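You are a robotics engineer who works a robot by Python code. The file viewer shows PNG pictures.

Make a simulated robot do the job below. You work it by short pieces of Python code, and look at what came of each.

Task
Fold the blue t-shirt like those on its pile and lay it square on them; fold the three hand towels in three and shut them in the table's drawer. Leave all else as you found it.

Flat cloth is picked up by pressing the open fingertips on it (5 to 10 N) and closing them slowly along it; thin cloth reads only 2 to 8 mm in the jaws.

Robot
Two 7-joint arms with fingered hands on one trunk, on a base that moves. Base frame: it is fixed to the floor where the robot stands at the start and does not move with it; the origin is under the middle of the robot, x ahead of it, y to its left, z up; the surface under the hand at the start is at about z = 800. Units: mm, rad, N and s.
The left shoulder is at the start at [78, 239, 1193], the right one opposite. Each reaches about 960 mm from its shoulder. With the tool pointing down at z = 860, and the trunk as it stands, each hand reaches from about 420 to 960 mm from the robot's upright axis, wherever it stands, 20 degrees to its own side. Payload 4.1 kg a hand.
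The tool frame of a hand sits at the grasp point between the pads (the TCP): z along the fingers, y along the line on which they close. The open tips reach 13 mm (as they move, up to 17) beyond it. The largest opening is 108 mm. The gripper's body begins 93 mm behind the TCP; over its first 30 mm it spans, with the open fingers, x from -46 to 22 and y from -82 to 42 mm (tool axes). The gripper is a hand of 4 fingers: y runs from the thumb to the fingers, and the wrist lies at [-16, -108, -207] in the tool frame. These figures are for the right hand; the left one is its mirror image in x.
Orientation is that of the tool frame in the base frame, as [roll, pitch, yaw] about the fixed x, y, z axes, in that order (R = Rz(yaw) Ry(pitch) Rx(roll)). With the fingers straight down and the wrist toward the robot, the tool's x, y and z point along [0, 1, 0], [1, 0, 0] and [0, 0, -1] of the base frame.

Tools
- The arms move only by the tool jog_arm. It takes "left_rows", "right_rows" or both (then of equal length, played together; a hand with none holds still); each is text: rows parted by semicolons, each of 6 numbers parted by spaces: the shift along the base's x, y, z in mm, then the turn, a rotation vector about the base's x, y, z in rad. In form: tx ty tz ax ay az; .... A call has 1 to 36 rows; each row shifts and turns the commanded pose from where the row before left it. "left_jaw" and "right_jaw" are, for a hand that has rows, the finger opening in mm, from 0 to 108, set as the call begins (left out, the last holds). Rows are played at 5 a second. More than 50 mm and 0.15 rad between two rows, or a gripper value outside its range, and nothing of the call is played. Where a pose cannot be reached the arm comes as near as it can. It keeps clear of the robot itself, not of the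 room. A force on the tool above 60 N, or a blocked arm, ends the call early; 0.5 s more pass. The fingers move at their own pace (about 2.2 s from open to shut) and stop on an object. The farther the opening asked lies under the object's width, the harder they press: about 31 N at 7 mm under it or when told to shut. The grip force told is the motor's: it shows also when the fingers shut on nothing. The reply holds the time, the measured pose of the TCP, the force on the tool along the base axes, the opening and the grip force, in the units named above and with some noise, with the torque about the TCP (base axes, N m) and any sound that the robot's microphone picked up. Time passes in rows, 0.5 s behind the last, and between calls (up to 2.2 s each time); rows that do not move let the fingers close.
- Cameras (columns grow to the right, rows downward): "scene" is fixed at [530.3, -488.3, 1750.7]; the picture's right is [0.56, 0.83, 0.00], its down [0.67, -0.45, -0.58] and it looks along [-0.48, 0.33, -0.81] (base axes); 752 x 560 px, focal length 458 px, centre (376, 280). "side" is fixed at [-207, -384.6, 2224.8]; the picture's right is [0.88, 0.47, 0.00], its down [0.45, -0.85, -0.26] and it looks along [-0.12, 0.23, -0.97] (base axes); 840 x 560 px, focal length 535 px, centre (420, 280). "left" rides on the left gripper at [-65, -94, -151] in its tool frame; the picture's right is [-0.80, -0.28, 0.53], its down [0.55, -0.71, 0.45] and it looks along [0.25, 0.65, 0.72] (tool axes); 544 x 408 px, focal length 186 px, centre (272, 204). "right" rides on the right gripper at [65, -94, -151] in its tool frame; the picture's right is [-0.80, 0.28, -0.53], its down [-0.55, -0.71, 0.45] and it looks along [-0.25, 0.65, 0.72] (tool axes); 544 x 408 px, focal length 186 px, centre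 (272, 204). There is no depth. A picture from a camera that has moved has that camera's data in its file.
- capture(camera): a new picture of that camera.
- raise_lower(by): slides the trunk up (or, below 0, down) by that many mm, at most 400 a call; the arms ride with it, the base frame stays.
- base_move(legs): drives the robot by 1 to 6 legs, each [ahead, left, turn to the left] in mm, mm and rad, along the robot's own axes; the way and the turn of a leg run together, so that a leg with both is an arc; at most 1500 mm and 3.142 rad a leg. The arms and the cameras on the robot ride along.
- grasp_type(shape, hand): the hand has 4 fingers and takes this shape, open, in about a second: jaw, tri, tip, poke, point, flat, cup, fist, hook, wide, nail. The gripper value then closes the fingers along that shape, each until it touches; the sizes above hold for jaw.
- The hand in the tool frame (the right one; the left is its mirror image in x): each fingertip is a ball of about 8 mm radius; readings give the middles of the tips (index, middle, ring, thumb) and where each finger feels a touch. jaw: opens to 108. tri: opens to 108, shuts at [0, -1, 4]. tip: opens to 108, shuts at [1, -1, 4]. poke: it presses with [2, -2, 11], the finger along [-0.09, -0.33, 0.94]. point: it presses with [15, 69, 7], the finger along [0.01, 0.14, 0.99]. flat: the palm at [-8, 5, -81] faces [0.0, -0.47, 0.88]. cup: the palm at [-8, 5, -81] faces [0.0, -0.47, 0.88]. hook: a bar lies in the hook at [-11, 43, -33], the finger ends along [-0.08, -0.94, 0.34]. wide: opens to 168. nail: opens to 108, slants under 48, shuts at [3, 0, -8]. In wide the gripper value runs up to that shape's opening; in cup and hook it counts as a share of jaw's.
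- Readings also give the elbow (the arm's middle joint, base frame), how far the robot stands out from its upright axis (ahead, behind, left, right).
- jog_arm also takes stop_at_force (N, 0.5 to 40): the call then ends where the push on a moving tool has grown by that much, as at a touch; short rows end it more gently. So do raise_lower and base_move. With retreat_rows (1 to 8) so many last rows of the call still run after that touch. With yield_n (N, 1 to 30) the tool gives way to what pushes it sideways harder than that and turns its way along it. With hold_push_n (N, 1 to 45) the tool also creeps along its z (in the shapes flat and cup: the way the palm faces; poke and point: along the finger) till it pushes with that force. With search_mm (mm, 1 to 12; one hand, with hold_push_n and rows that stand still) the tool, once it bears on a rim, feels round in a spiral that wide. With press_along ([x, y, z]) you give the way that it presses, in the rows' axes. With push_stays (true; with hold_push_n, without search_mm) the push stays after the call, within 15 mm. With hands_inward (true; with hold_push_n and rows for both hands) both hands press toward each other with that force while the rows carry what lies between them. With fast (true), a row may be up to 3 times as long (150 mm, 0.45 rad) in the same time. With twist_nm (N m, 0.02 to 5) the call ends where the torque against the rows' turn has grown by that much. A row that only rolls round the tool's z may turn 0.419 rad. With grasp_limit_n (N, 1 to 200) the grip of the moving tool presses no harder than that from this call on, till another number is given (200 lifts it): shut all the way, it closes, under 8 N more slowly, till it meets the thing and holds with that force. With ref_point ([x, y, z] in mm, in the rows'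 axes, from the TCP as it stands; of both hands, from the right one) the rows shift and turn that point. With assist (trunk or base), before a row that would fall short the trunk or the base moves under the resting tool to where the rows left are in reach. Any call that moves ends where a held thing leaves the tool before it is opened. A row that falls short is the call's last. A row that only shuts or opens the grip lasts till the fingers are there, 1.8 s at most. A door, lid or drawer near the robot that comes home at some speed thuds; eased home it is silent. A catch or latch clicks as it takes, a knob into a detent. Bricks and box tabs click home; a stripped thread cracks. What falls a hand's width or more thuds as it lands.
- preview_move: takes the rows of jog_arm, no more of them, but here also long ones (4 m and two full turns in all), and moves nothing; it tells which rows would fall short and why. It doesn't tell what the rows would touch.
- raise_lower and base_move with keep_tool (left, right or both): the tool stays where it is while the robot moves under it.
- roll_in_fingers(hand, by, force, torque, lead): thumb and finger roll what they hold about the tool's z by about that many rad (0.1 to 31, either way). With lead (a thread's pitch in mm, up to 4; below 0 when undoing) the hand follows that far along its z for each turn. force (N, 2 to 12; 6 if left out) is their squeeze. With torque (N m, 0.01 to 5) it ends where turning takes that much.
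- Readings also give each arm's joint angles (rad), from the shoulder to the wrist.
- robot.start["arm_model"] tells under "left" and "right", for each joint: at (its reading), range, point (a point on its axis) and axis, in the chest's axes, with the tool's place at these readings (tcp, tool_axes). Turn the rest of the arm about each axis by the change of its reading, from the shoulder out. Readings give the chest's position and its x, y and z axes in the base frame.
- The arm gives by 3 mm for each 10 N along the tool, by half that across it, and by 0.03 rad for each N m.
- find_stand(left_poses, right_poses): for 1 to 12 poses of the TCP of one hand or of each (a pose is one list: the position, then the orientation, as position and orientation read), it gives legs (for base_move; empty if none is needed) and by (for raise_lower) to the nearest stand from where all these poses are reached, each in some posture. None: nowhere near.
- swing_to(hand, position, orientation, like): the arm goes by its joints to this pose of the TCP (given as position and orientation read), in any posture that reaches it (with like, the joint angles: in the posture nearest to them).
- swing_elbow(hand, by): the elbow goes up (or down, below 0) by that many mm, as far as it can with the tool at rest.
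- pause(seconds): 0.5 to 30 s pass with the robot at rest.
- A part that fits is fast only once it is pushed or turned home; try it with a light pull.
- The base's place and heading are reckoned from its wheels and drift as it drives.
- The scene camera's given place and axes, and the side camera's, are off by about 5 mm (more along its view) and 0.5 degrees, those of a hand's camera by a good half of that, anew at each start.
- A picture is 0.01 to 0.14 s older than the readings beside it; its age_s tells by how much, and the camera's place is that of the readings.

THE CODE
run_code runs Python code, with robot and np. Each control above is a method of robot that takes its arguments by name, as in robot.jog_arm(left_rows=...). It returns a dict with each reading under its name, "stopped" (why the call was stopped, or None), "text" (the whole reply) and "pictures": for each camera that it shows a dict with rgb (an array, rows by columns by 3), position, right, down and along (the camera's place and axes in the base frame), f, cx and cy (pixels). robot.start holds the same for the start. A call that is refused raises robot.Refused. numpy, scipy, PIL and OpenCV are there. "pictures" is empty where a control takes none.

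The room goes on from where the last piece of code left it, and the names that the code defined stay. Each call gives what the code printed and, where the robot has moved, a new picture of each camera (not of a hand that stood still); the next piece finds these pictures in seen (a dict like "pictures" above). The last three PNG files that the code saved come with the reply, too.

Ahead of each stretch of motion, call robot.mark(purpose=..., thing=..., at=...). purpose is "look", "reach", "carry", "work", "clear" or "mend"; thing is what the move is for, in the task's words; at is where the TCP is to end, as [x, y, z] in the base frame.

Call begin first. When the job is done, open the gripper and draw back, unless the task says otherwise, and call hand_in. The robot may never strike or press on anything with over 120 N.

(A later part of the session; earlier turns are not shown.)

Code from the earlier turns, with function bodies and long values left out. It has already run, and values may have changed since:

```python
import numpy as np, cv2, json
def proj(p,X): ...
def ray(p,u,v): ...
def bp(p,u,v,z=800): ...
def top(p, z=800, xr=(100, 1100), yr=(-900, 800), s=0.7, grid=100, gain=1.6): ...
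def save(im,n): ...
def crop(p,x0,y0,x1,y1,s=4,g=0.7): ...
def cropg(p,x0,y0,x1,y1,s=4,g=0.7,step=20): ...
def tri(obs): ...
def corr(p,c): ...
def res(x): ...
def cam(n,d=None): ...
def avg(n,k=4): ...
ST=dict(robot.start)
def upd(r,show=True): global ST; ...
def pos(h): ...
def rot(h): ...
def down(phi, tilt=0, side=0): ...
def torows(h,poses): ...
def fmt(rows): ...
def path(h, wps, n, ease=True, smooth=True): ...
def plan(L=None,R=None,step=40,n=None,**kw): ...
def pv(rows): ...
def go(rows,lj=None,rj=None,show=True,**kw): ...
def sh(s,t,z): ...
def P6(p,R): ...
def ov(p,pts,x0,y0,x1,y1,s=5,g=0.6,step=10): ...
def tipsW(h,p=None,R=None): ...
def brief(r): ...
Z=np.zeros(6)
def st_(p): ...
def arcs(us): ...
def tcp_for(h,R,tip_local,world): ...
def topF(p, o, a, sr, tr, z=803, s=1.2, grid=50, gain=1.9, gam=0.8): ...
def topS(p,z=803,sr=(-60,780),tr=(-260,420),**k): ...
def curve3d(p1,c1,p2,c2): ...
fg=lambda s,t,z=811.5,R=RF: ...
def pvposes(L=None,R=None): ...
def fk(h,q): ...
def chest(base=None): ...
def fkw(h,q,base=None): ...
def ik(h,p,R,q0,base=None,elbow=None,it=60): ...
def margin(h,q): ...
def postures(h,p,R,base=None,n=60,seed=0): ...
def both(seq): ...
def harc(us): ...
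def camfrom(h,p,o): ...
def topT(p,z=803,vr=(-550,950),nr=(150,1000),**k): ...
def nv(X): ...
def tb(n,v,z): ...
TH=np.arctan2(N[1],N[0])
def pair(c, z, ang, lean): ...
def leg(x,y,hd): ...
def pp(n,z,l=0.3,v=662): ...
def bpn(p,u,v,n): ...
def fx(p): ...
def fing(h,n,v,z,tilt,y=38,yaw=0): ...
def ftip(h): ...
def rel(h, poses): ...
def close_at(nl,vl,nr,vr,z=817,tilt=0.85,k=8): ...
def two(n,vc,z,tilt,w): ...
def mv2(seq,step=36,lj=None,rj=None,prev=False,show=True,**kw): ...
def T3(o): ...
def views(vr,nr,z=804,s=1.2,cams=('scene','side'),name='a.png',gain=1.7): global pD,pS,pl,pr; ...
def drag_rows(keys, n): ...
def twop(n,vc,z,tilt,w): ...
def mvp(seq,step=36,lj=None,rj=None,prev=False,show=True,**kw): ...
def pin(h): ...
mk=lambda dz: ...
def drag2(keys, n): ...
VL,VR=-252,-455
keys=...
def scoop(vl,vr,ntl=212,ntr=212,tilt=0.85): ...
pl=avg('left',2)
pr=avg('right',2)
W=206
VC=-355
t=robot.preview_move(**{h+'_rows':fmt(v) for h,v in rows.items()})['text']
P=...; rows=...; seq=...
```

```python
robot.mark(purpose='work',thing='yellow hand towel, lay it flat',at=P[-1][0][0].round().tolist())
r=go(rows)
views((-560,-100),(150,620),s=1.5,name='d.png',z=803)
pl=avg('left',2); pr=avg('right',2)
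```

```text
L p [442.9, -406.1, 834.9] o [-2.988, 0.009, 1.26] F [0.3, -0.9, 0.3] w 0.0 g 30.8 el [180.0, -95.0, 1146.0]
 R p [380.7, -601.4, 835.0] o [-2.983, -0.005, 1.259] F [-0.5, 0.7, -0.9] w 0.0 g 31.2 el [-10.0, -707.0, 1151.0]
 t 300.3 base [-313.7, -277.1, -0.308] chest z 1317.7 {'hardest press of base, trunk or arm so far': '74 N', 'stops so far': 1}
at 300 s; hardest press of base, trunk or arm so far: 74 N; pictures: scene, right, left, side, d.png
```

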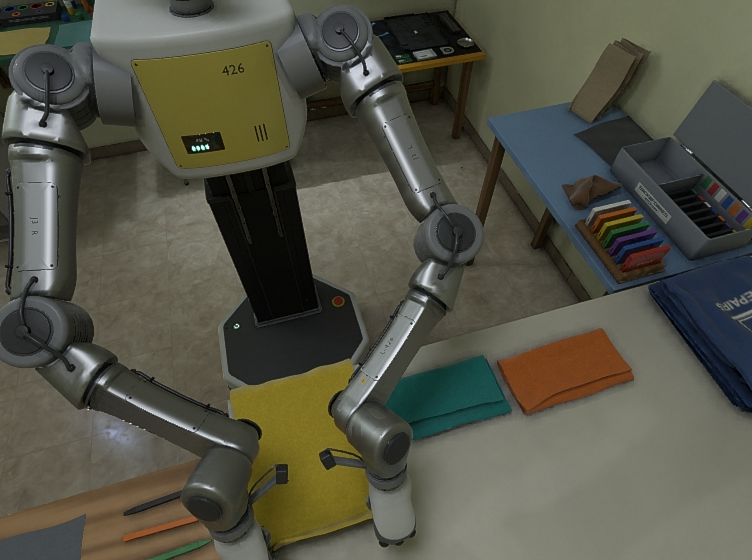

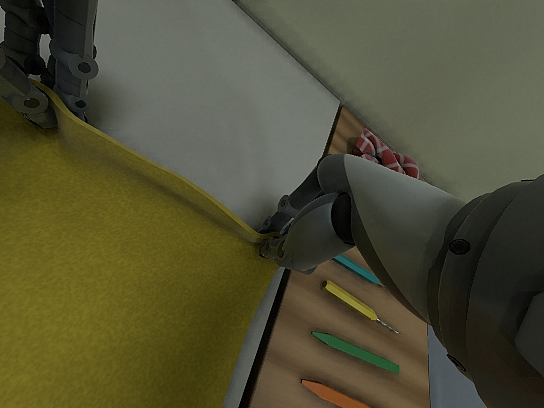

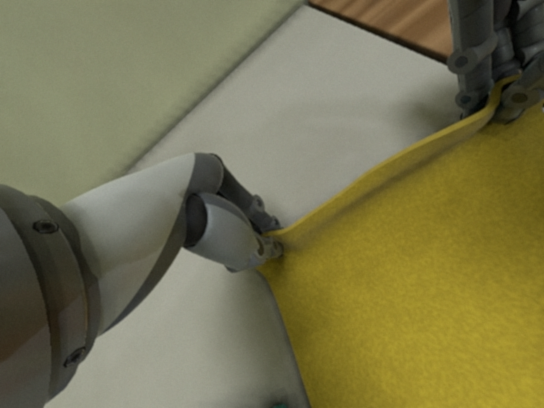

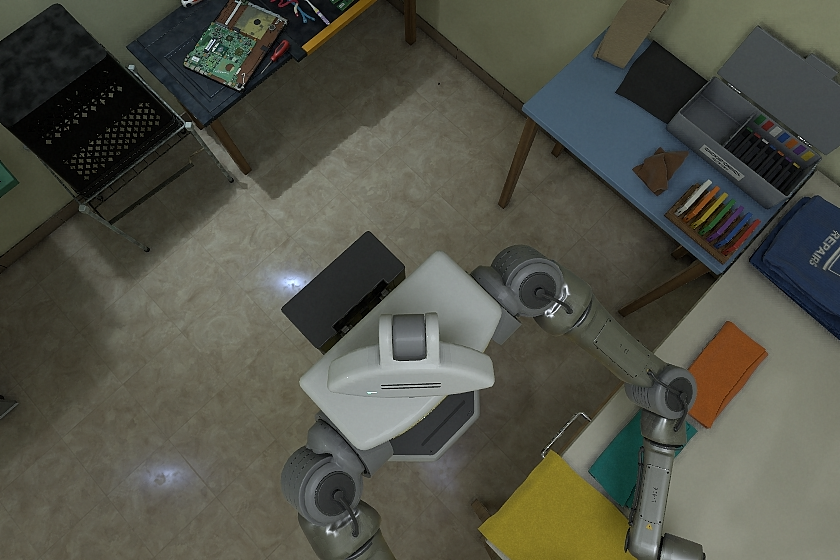

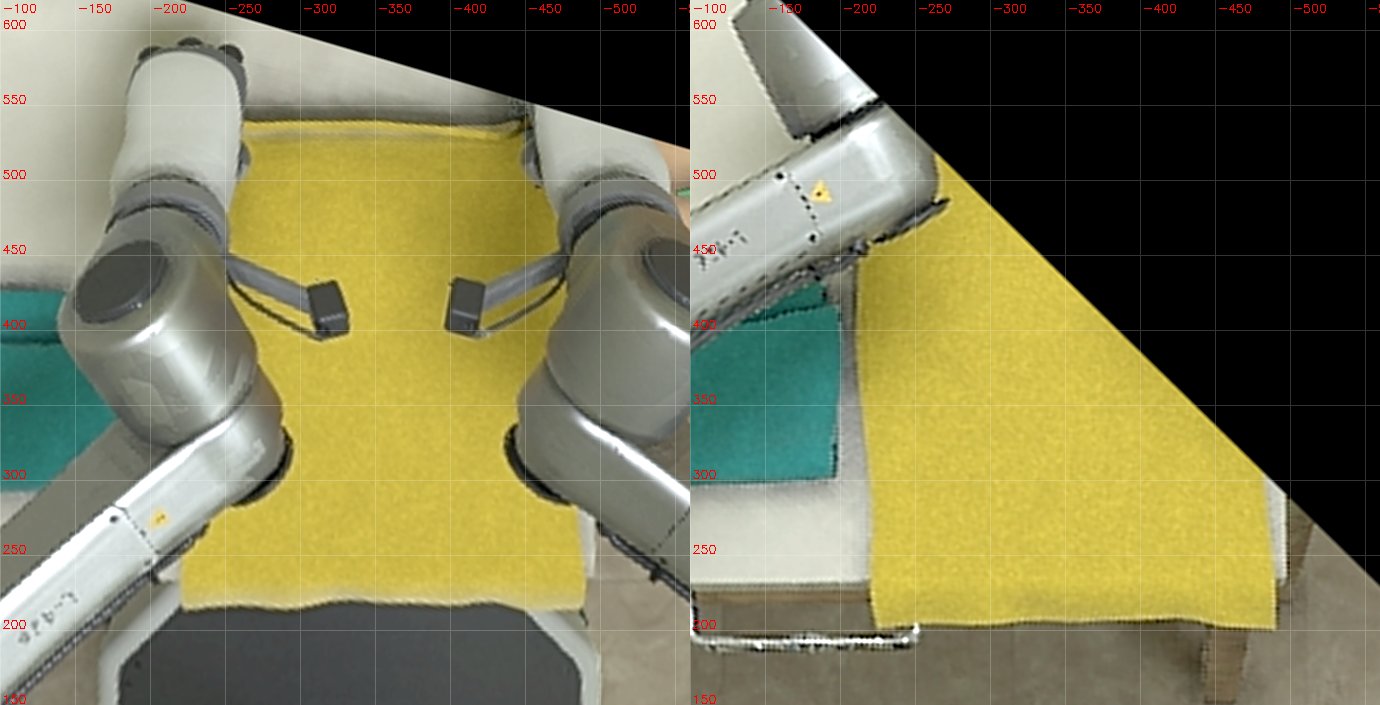

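```python
seq=[(550,VC,838,-0.15,W),(522,VC,870,-0.05,W),(463,VC,888,0.15,W),(403,VC,868,0.47,W),(371,VC,829,0.7,W)]
P=[two(*s) for s in seq]; rows=plan(L=[p[0] for p in P],R=[p[1] for p in P],step=30)
t=robot.preview_move(**{h+'_rows':fmt(v) for h,v in rows.items()})['text']; print(len(rows['left']),t[:100])
if t.startswith('every'):
    robot.mark(purpose='work',thing='yellow hand towel, first fold',at=P[-1][0][0].round().tolist())
    r=go(rows)
views((-560,-100),(150,520),s=1.5,name='d.png',z=808)
```

```text
12 every row is in reach
left fingertips at the last pose, as now bent (base frame): [[280.0, -364.0, 8
 L p [277.1, -352.9, 829.3] o [2.443, 0.0, 1.262] F [0.2, -0.8, 0.1] w 0.0 g 31.2 el [60.0, 42.0, 1032.0]
 R p [214.1, -549.3, 829.3] o [2.443, 0.0, 1.258] F [-0.5, 3.3, -0.8] w 0.0 g 30.9 el [-180.0, -753.0, 1035.0]
 t 303.2 base [-313.7, -277.1, -0.308] chest z 1317.4 {'hardest press of base, trunk or arm so far': '74 N', 'stops so far': 1}
at 303 s; hardest press of base, trunk or arm so far: 74 N; pictures: scene, right, left, side, d.png
```

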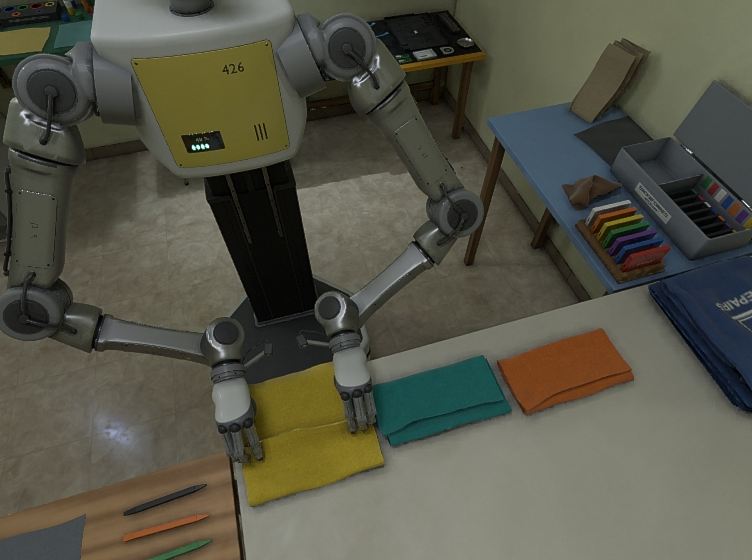

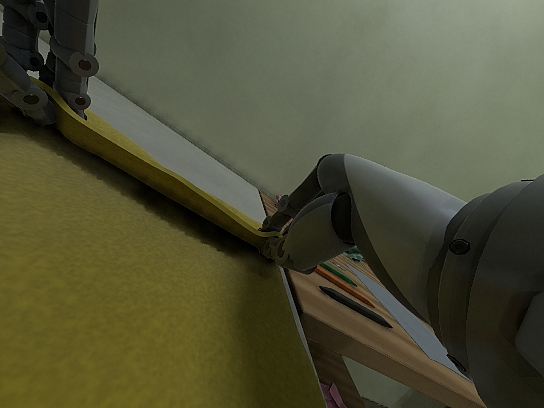

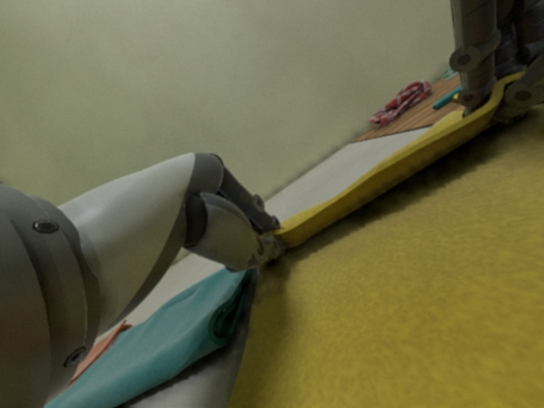

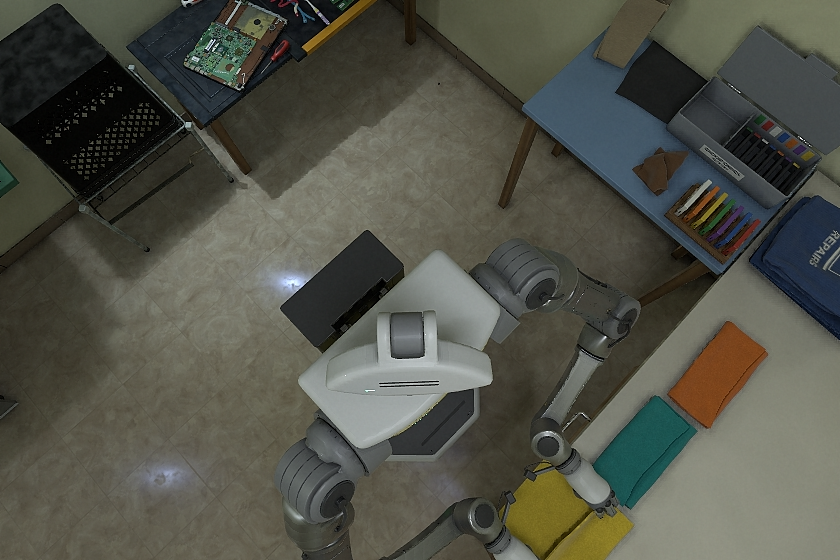

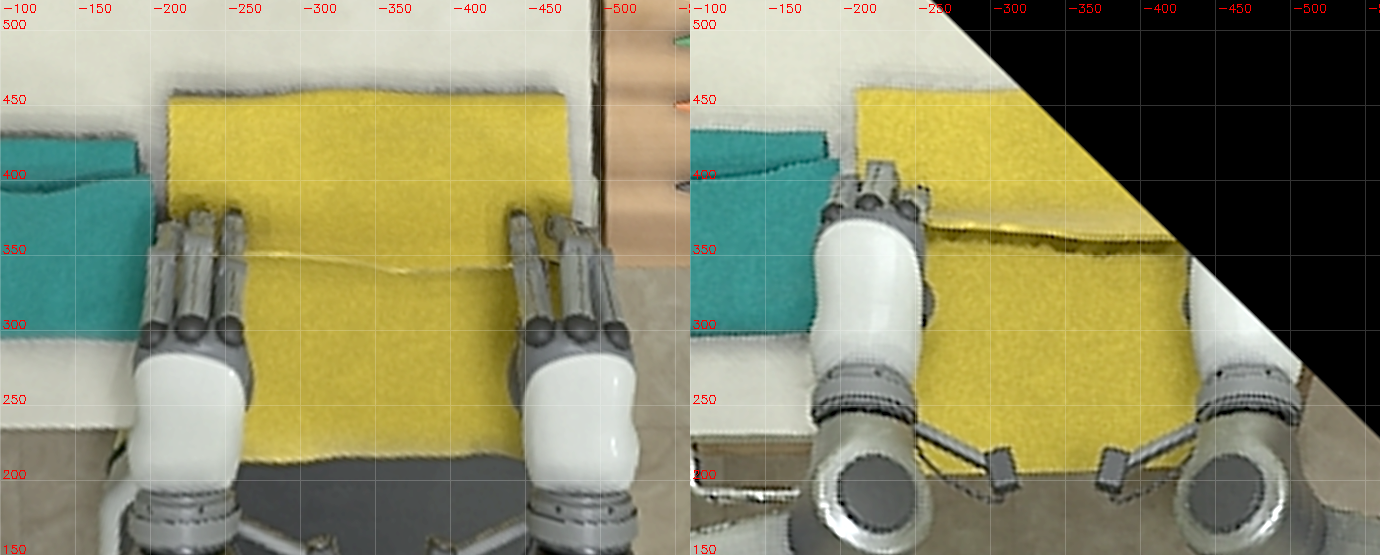

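```python
VL,VR=-254,-458
pf=nv(fing('left',244,VL,819,0.85)[0]); print(pf)
keys=[(371,830,0.7),(371,832,0.7),(371,834,0.7),(370,837,0.7),(367,841,0.7),(358,847,0.7),(340,854,0.71),(312,858,0.73),(278,859,0.77),(243,852,0.81),(218,833,0.84),(211,810,0.85),(pf[0],pf[2],0.85)]
rows={h:torows(h,[(tb(n,v0+(v1-v0)*max(0,i-5)/7,z),down(TH,tilt=t)) for i,(n,z,t) in enumerate(keys)]) for h,v0,v1 in(('left',-252,VL),('right',-458,VR))}
robot.mark(purpose='reach',thing='yellow hand towel, near edge',at=tb(pf[0],VL,pf[2]).round().tolist())
r=go(rows,lj=60,rj=60)
print(ftip('left'),ftip('right'))
views((-560,-100),(150,520),s=1.5,name='d.png',z=805)
pl=avg('left',2); pr=avg('right',2)
save(np.hstack([cropg(pl,150,120,420,330,3),cropg(pr,124,120,394,330,3,g=0.55)]),'c.png')
```

```text
[ 216. -254.  793.]
 L p [128.6, -307.3, 793.6] o [2.288, -0.002, 1.266] F [0.0, 0.9, 1.7] w 61.2 g 0.1 el [-21.0, 68.0, 994.0]
 R p [66.4, -502.2, 792.6] o [2.288, 0.0, 1.267] F [-1.3, 1.2, -0.7] w 59.8 g 0.1 el [-260.0, -729.0, 995.0]
 t 306.3 base [-313.7, -277.1, -0.308] chest z 1318.0 {'hardest press of base, trunk or arm so far': '74 N', 'stops so far': 1}
[ 245. -253.  819.] [ 244. -459.  819.]
at 306 s; hardest press of base, trunk or arm so far: 74 N; pictures: scene, right, left, side, d.png, c.png
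```

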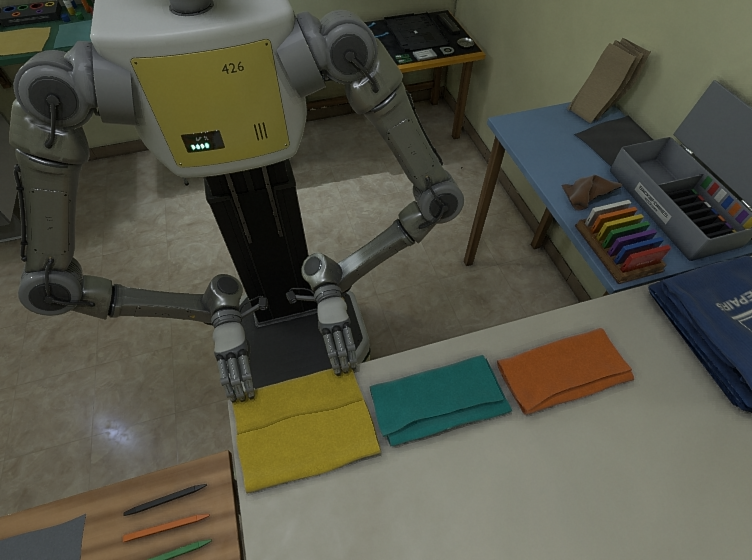

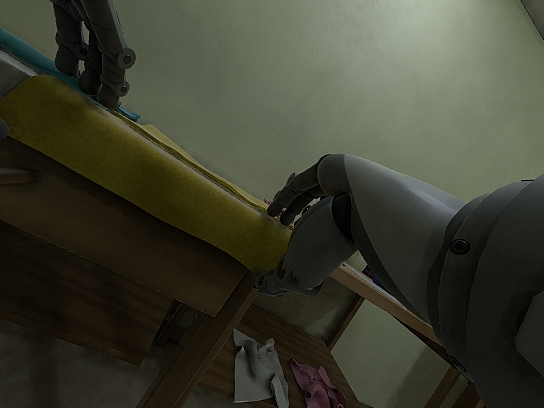

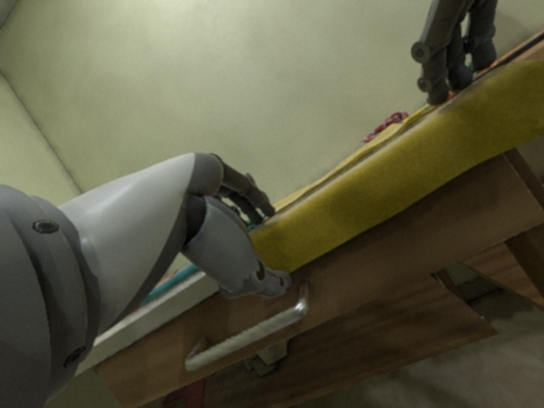

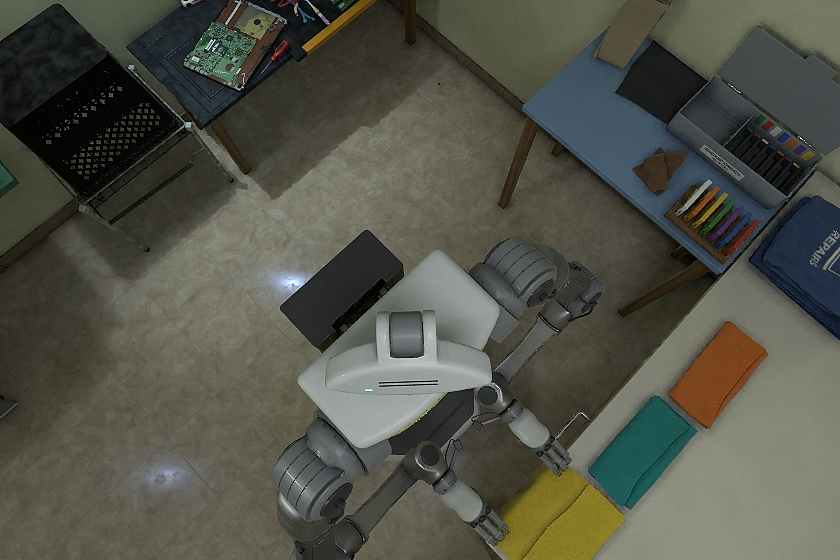

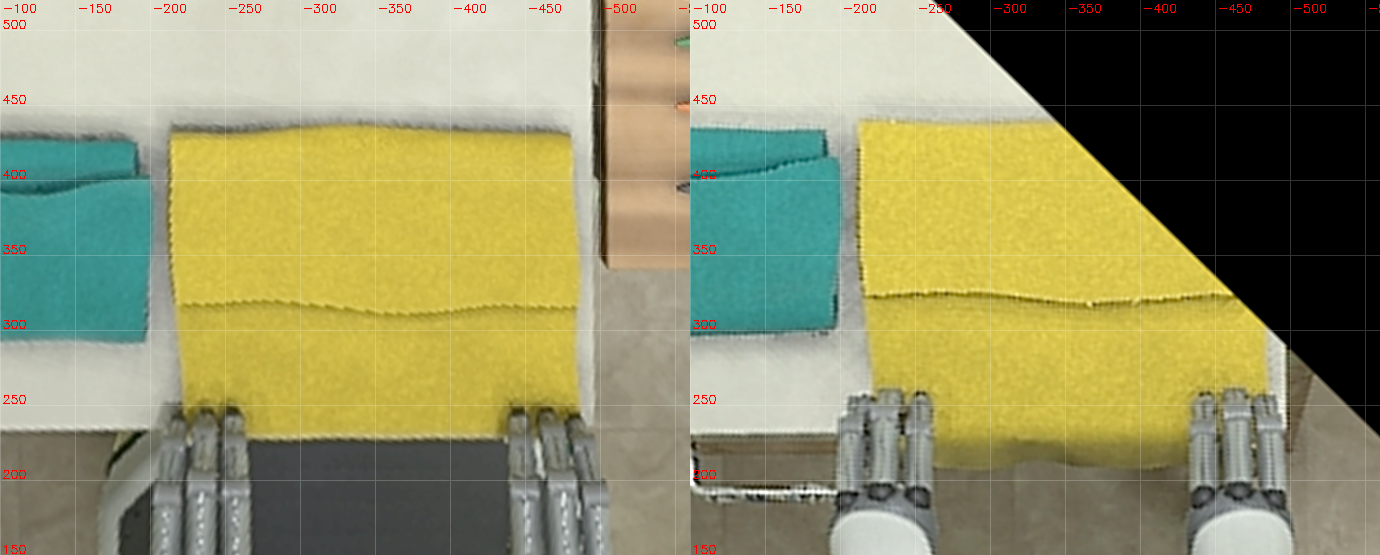

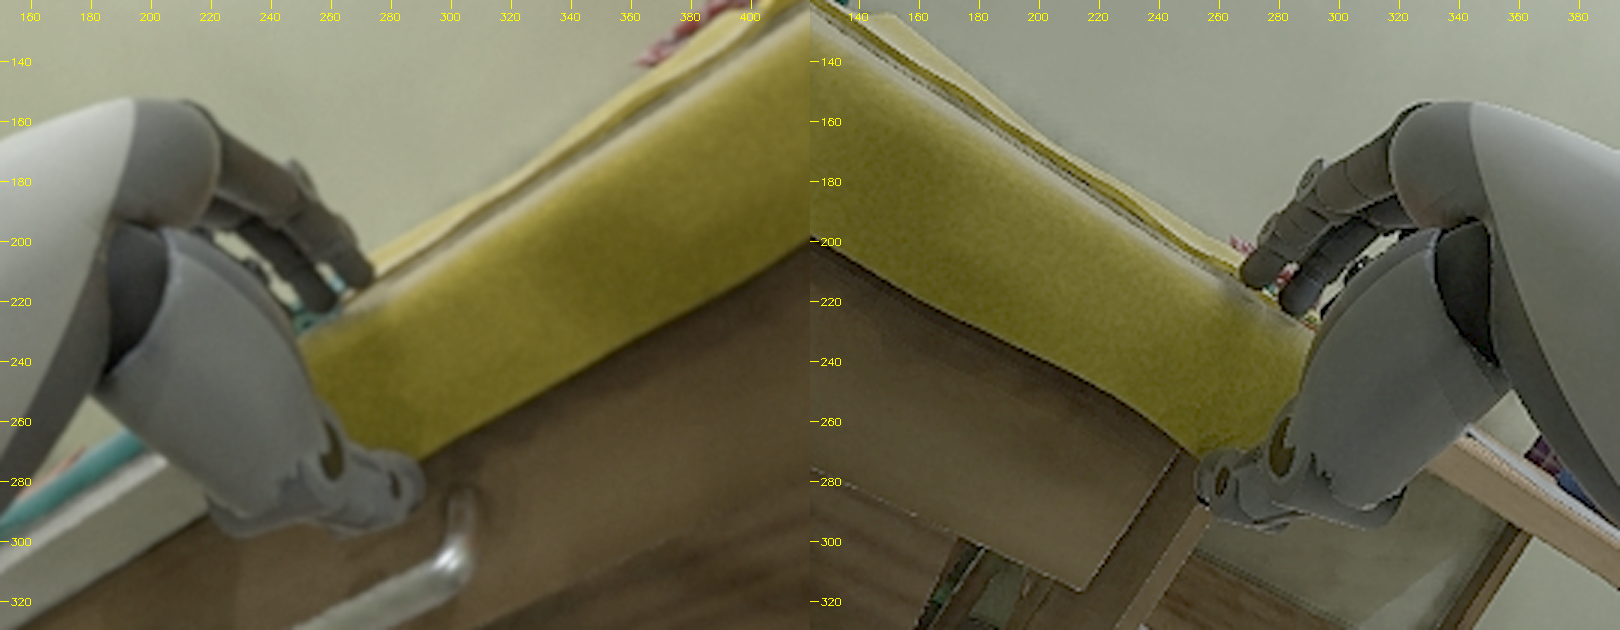

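```python
robot.mark(purpose='mend',thing='yellow hand towel, slide its edge back',at=(pos('left')+tb(18,0,-8)).round().tolist())
mk=lambda dz:[np.r_[tb(-6,0,-4),0,0,0],np.r_[tb(0,0,dz),0,0,0]]+[np.r_[tb(6,0,0),0,0,0]]*4
r=go({'left':mk(-3.5),'right':mk(-3.5)},hold_push_n=3,press_along=[0,0,-1])
print(ftip('left'),ftip('right'))
pl=avg('left',2); pr=avg('right',2)
save(np.hstack([cropg(pl,150,120,420,330,3),cropg(pr,124,120,394,330,3,g=0.55)]),'c.png')
```

```text
L p [145.3, -312.4, 788.2] o [2.29, -0.002, 1.266] F [0.4, -0.4, 1.4] w 61.2 g 0.1 el [-16.0, 63.0, 994.0]
 R p [83.5, -507.8, 784.1] o [2.286, -0.001, 1.268] F [-2.9, 1.0, 3.4] w 60.5 g 0.0 el [-253.0, -726.0, 995.0]
 t 307.9 base [-313.7, -277.1, -0.308] chest z 1318.0 {'hardest press of base, trunk or arm so far': '74 N', 'stops so far': 1}
[ 262. -252.  814.] [ 262. -459.  810.]
at 308 s; hardest press of base, trunk or arm so far: 74 N; pictures: scene, right, left, side, c.png
```

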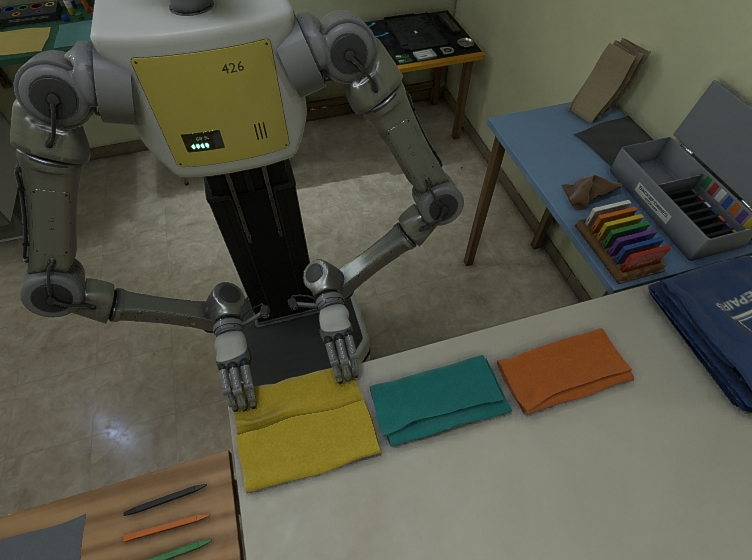

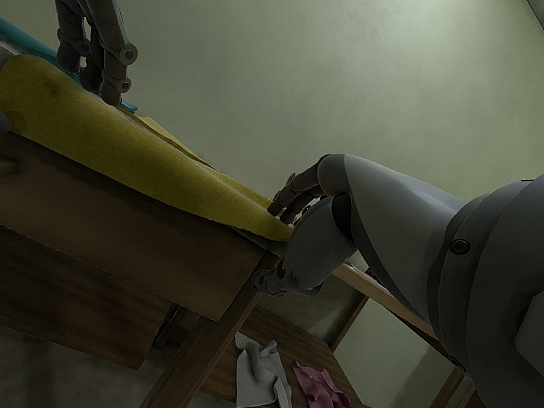

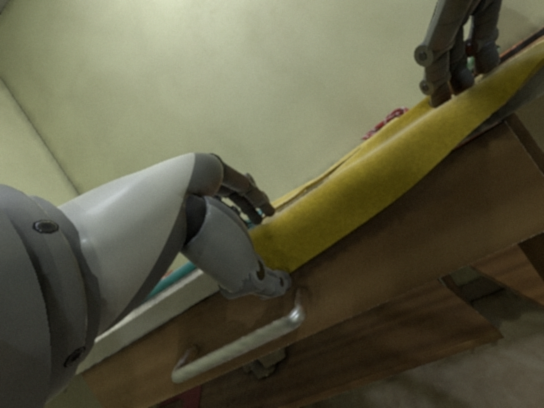

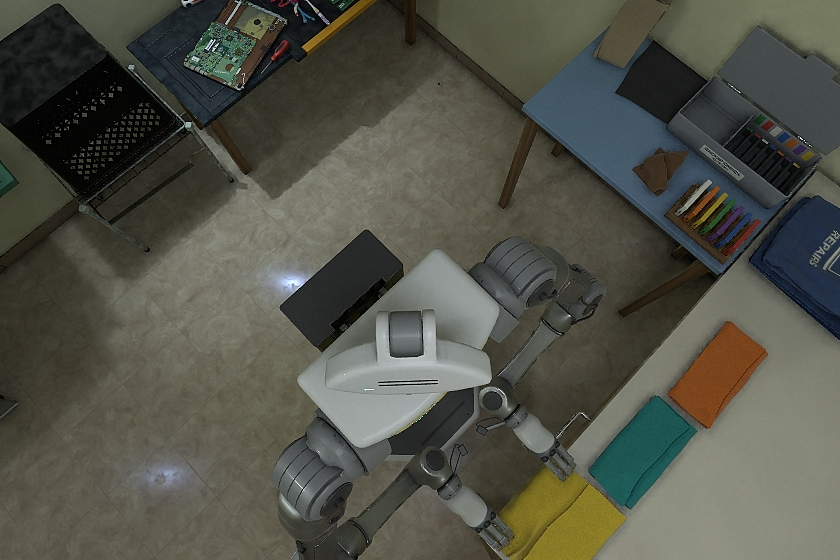

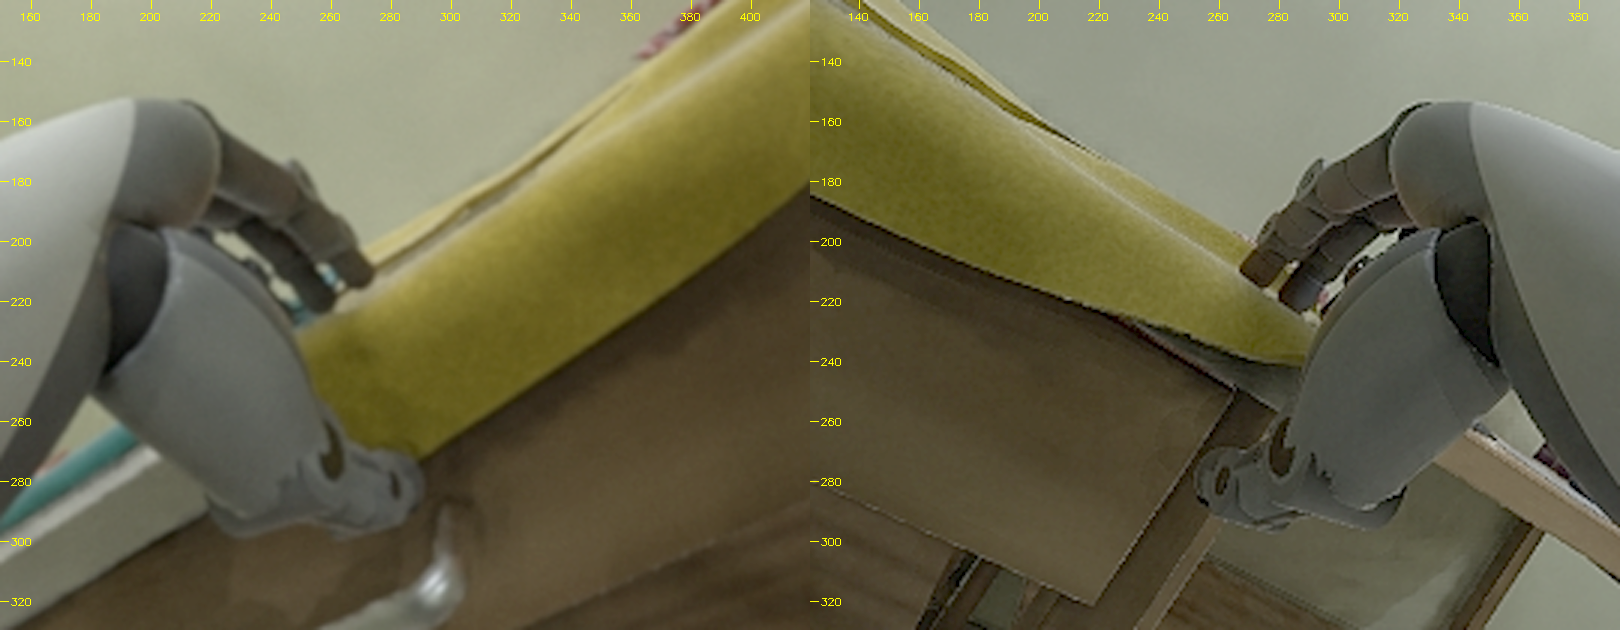

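```python
keys=[(250,816),(238,815),(237,810),(243,809.7),(249,809.7),(255,809.7),(262,809.7)]
r=go({'left':torows('left',[fing('left',n,VL,z,0.85) for n,z in keys])})
print(ftip('left'),ftip('right'))
pl=avg('left',2); pr=avg('right',2)
save(np.hstack([cropg(pl,150,120,420,330,3),cropg(pr,124,120,394,330,3,g=0.55)]),'c.png')
```

```text
L p [145.3, -313.1, 784.8] o [2.286, -0.002, 1.266] F [0.6, 0.9, 3.0] w 60.5 g 0.0 el [-15.0, 60.0, 994.0]
 R p [83.7, -507.5, 784.3] o [2.286, -0.001, 1.267] F [-0.3, 1.1, 3.3] w 60.2 g 0.0 el [-253.0, -725.0, 994.0]
 t 310.4 base [-313.7, -277.1, -0.308] chest z 1318.0 {'hardest press of base, trunk or arm so far': '74 N', 'stops so far': 1}
[ 262. -254.  809.] [ 263. -459.  810.]
at 310 s; hardest press of base, trunk or arm so far: 74 N; pictures: scene, left, side, c.png
```

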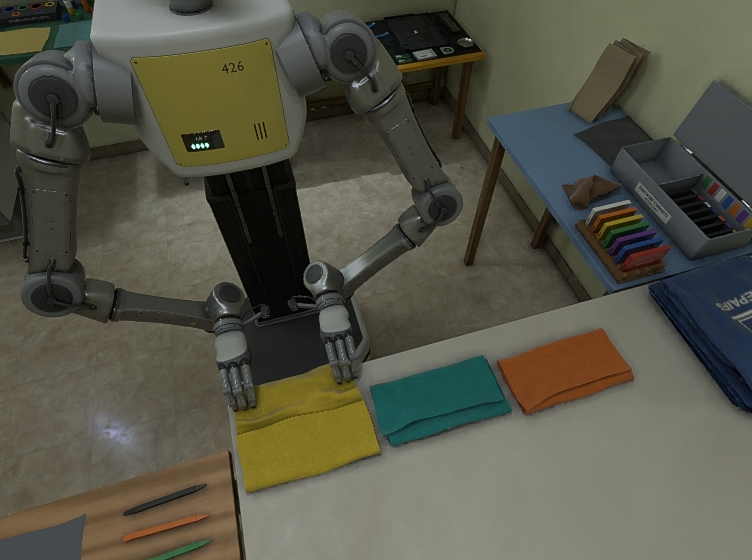

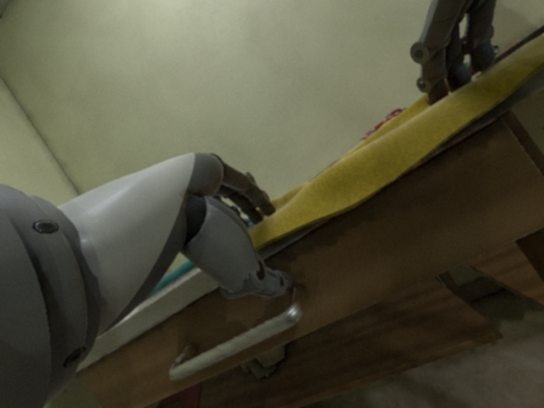

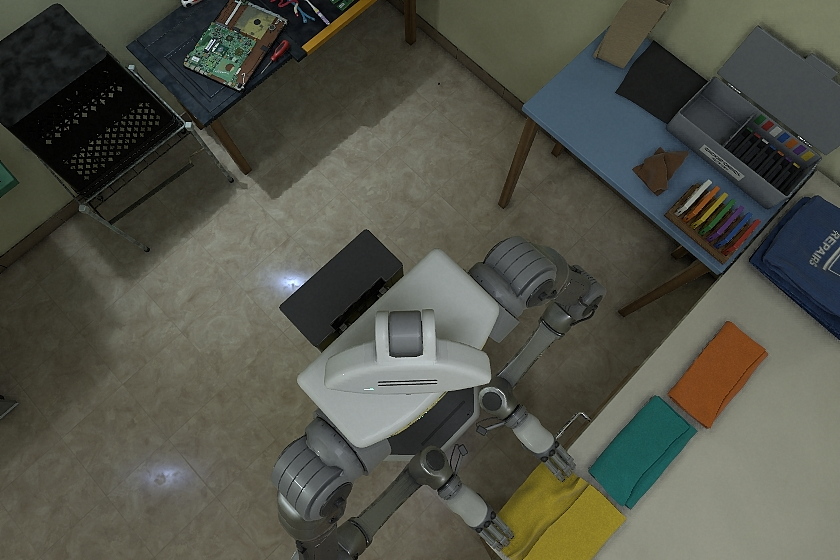

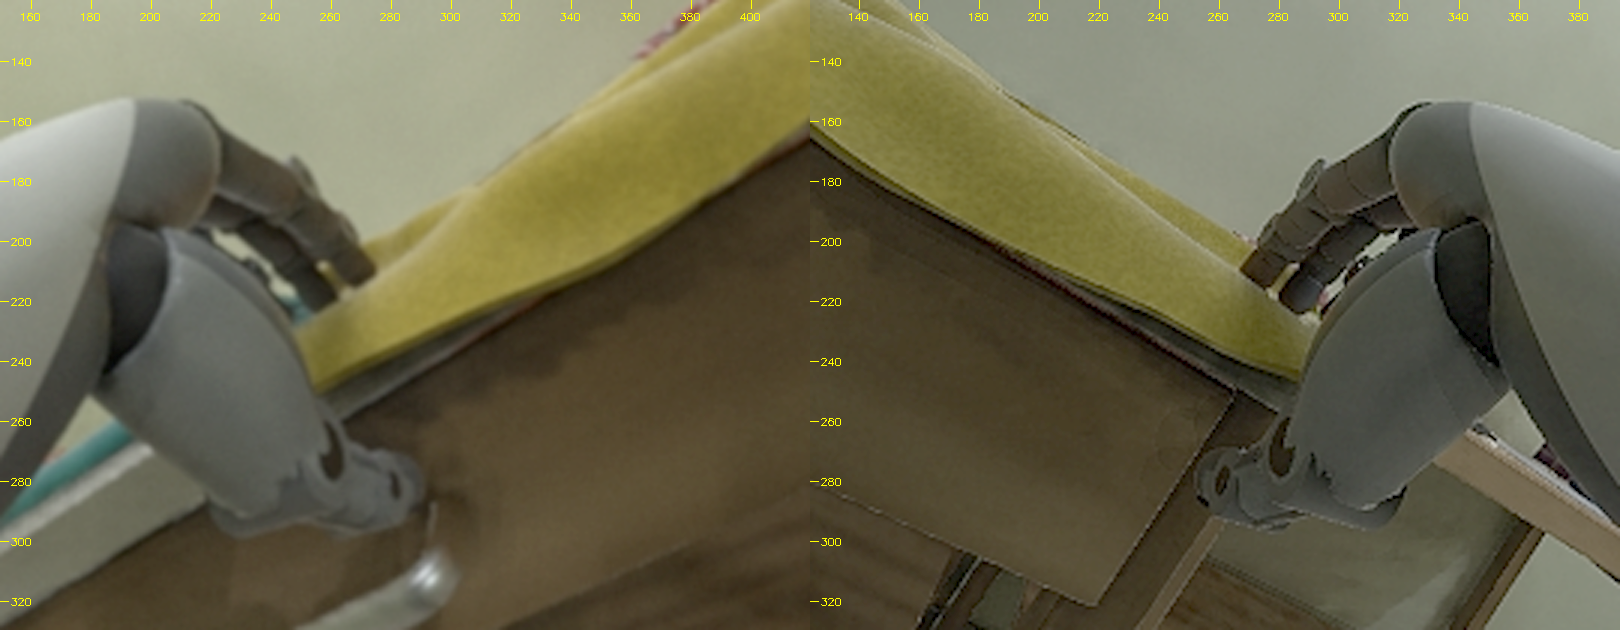

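```python
robot.mark(purpose='reach',thing='yellow hand towel, near edge',at=fing('left',206,VL,804,0.85,y=-8.5)[0].round().tolist())
rows={h:torows(h,[fing(h,n,v,z,0.85,y=-38) for n,z in[(217,764),(219,775)]]) for h,v in(('left',VL),('right',VR))}
r=go(rows)
pS=fx(avg('scene',3)); pD=fx(avg('side',3))
T=[tipsW('left')[3],tipsW('right')[3]]
save(np.hstack([ov(pS,T,205,335,385,435,4),ov(pD,T,470,440,590,540,4)]),'d.png')
pl=avg('left',2); pr=avg('right',2)
save(np.hstack([cropg(pl,200,180,380,320,4),cropg(pr,164,180,344,320,4,g=0.55)]),'c.png')
```

```text
L p [153.0, -315.5, 804.9] o [2.299, 0.002, 1.257] F [-0.2, -0.7, 0.2] w 60.5 g 0.1 el [-8.0, 68.0, 1001.0]
 R p [90.6, -509.9, 804.7] o [2.295, 0.001, 1.261] F [-1.3, 0.9, -0.4] w 59.8 g 0.0 el [-252.0, -733.0, 1000.0]
 t 311.5 base [-313.7, -277.1, -0.308] chest z 1317.9 {'hardest press of base, trunk or arm so far': '74 N', 'stops so far': 1}
at 312 s; hardest press of base, trunk or arm so far: 74 N; pictures: scene, right, left, side, d.png, c.png
```

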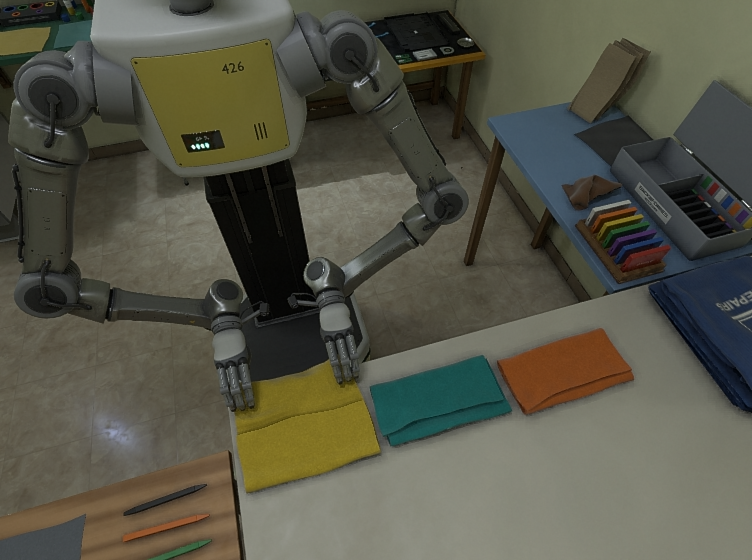

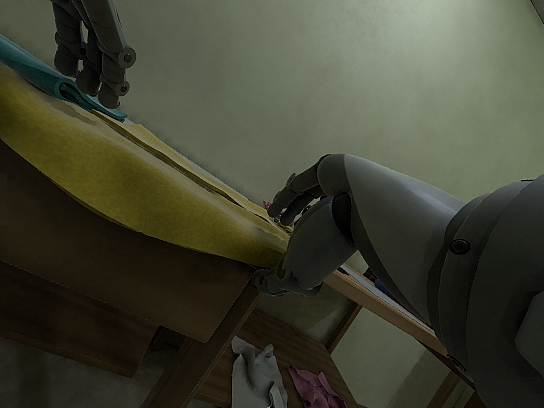

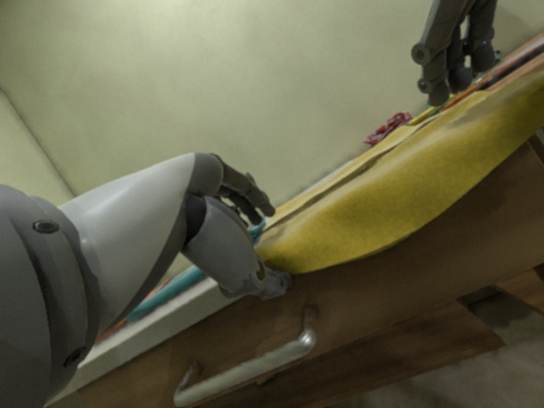

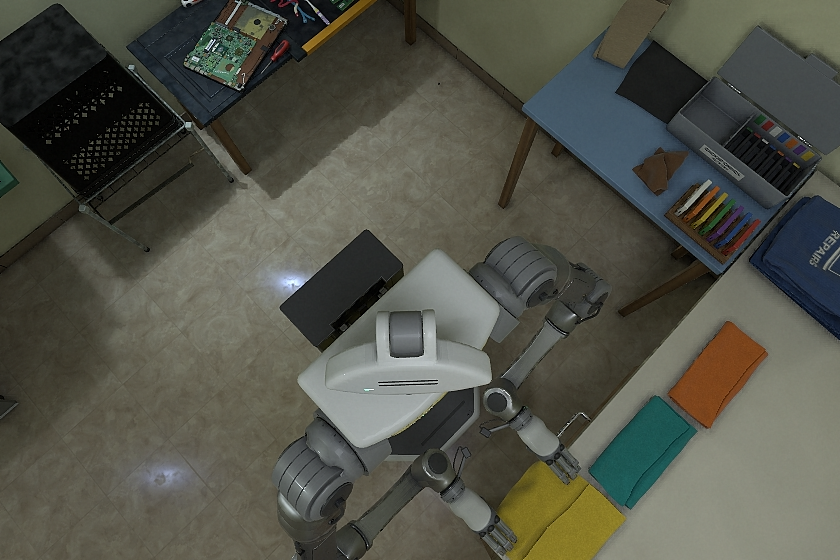

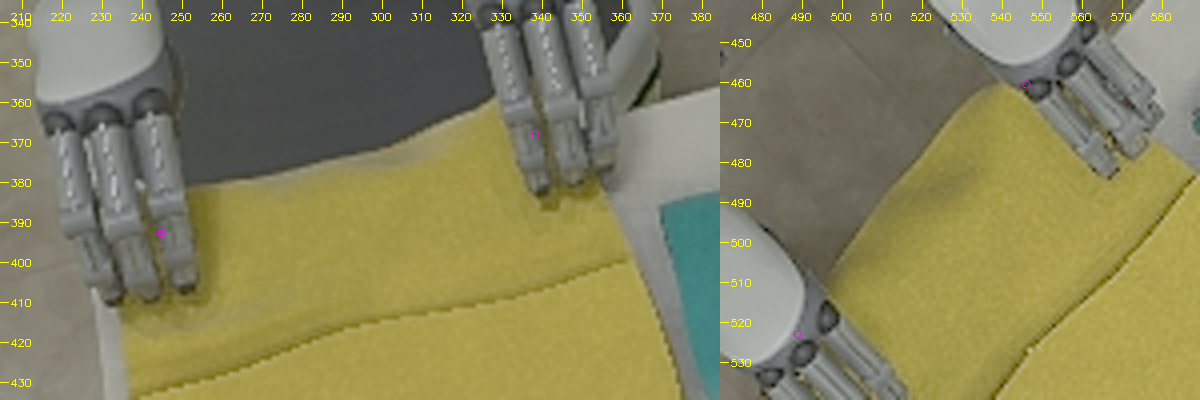

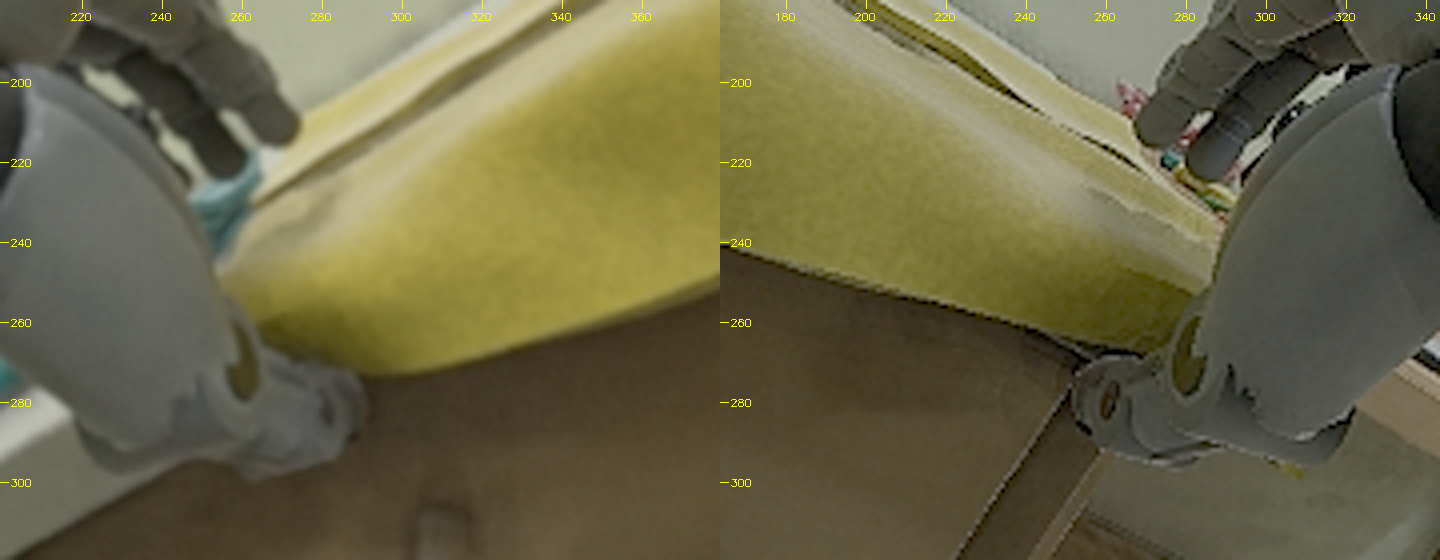

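```python
th=[(218,778,36),(217,781,33),(215,784,30),(213,787,27),(211,790,24),(209,794,21),(207,797,18),(205,800,15),(204,803,12),(204,805,8.5)]
rows={h:torows(h,[fing(h,n,v,z,0.85,y=-y) for n,z,y in th])+[Z]*2 for h,v in(('left',VL),('right',VR))}
r=go(rows,lj=0,rj=0)
print(nv(pos('left')),nv(pos('right')),ST['left_fingertips'],ST['right_fingertips'])
views((-560,-100),(150,520),s=1.5,name='d.png',z=807)
pl=avg('left',2); pr=avg('right',2)
save(np.hstack([cropg(pr,0,10,160,160,4,g=0.5),cropg(pl,384,10,544,160,4)]),'c.png')
```

```text
L p [119.2, -305.1, 815.0] o [2.292, 0.005, 1.258] F [0.5, -0.6, 1.3] w 0.0 g 11.5 el [-26.0, 80.0, 998.0]
 R p [57.6, -499.7, 814.2] o [2.295, 0.001, 1.261] F [-0.6, 1.9, -0.2] w 0.0 g 16.5 el [-269.0, -735.0, 998.0]
 t 314.4 base [-313.7, -277.1, -0.308] chest z 1317.9 {'left_mean force': [0.59, -0.43, 1.25], 'right_mean force': [-0.67, 1.98, -0.11], 'hardest press of base, trunk or arm so far': '74 N', 'stops so far': 1}
[ 206. -254.  815.] [ 207. -459.  814.] [[-10.1, 3.8, 4.9], [10.6, 4.6, 4.5], [28.8, 0.9, 0.8], [0.4, -12.3, 5.2]] [[10.1, 2.9, 4.9], [-9.9, 3.2, 5.7], [-28.1, -0.3, 0.3], [0.3, -13.3, 5.1]]
at 315 s; hardest press of base, trunk or arm so far: 74 N; pictures: scene, right, left, side, d.png, c.png
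```

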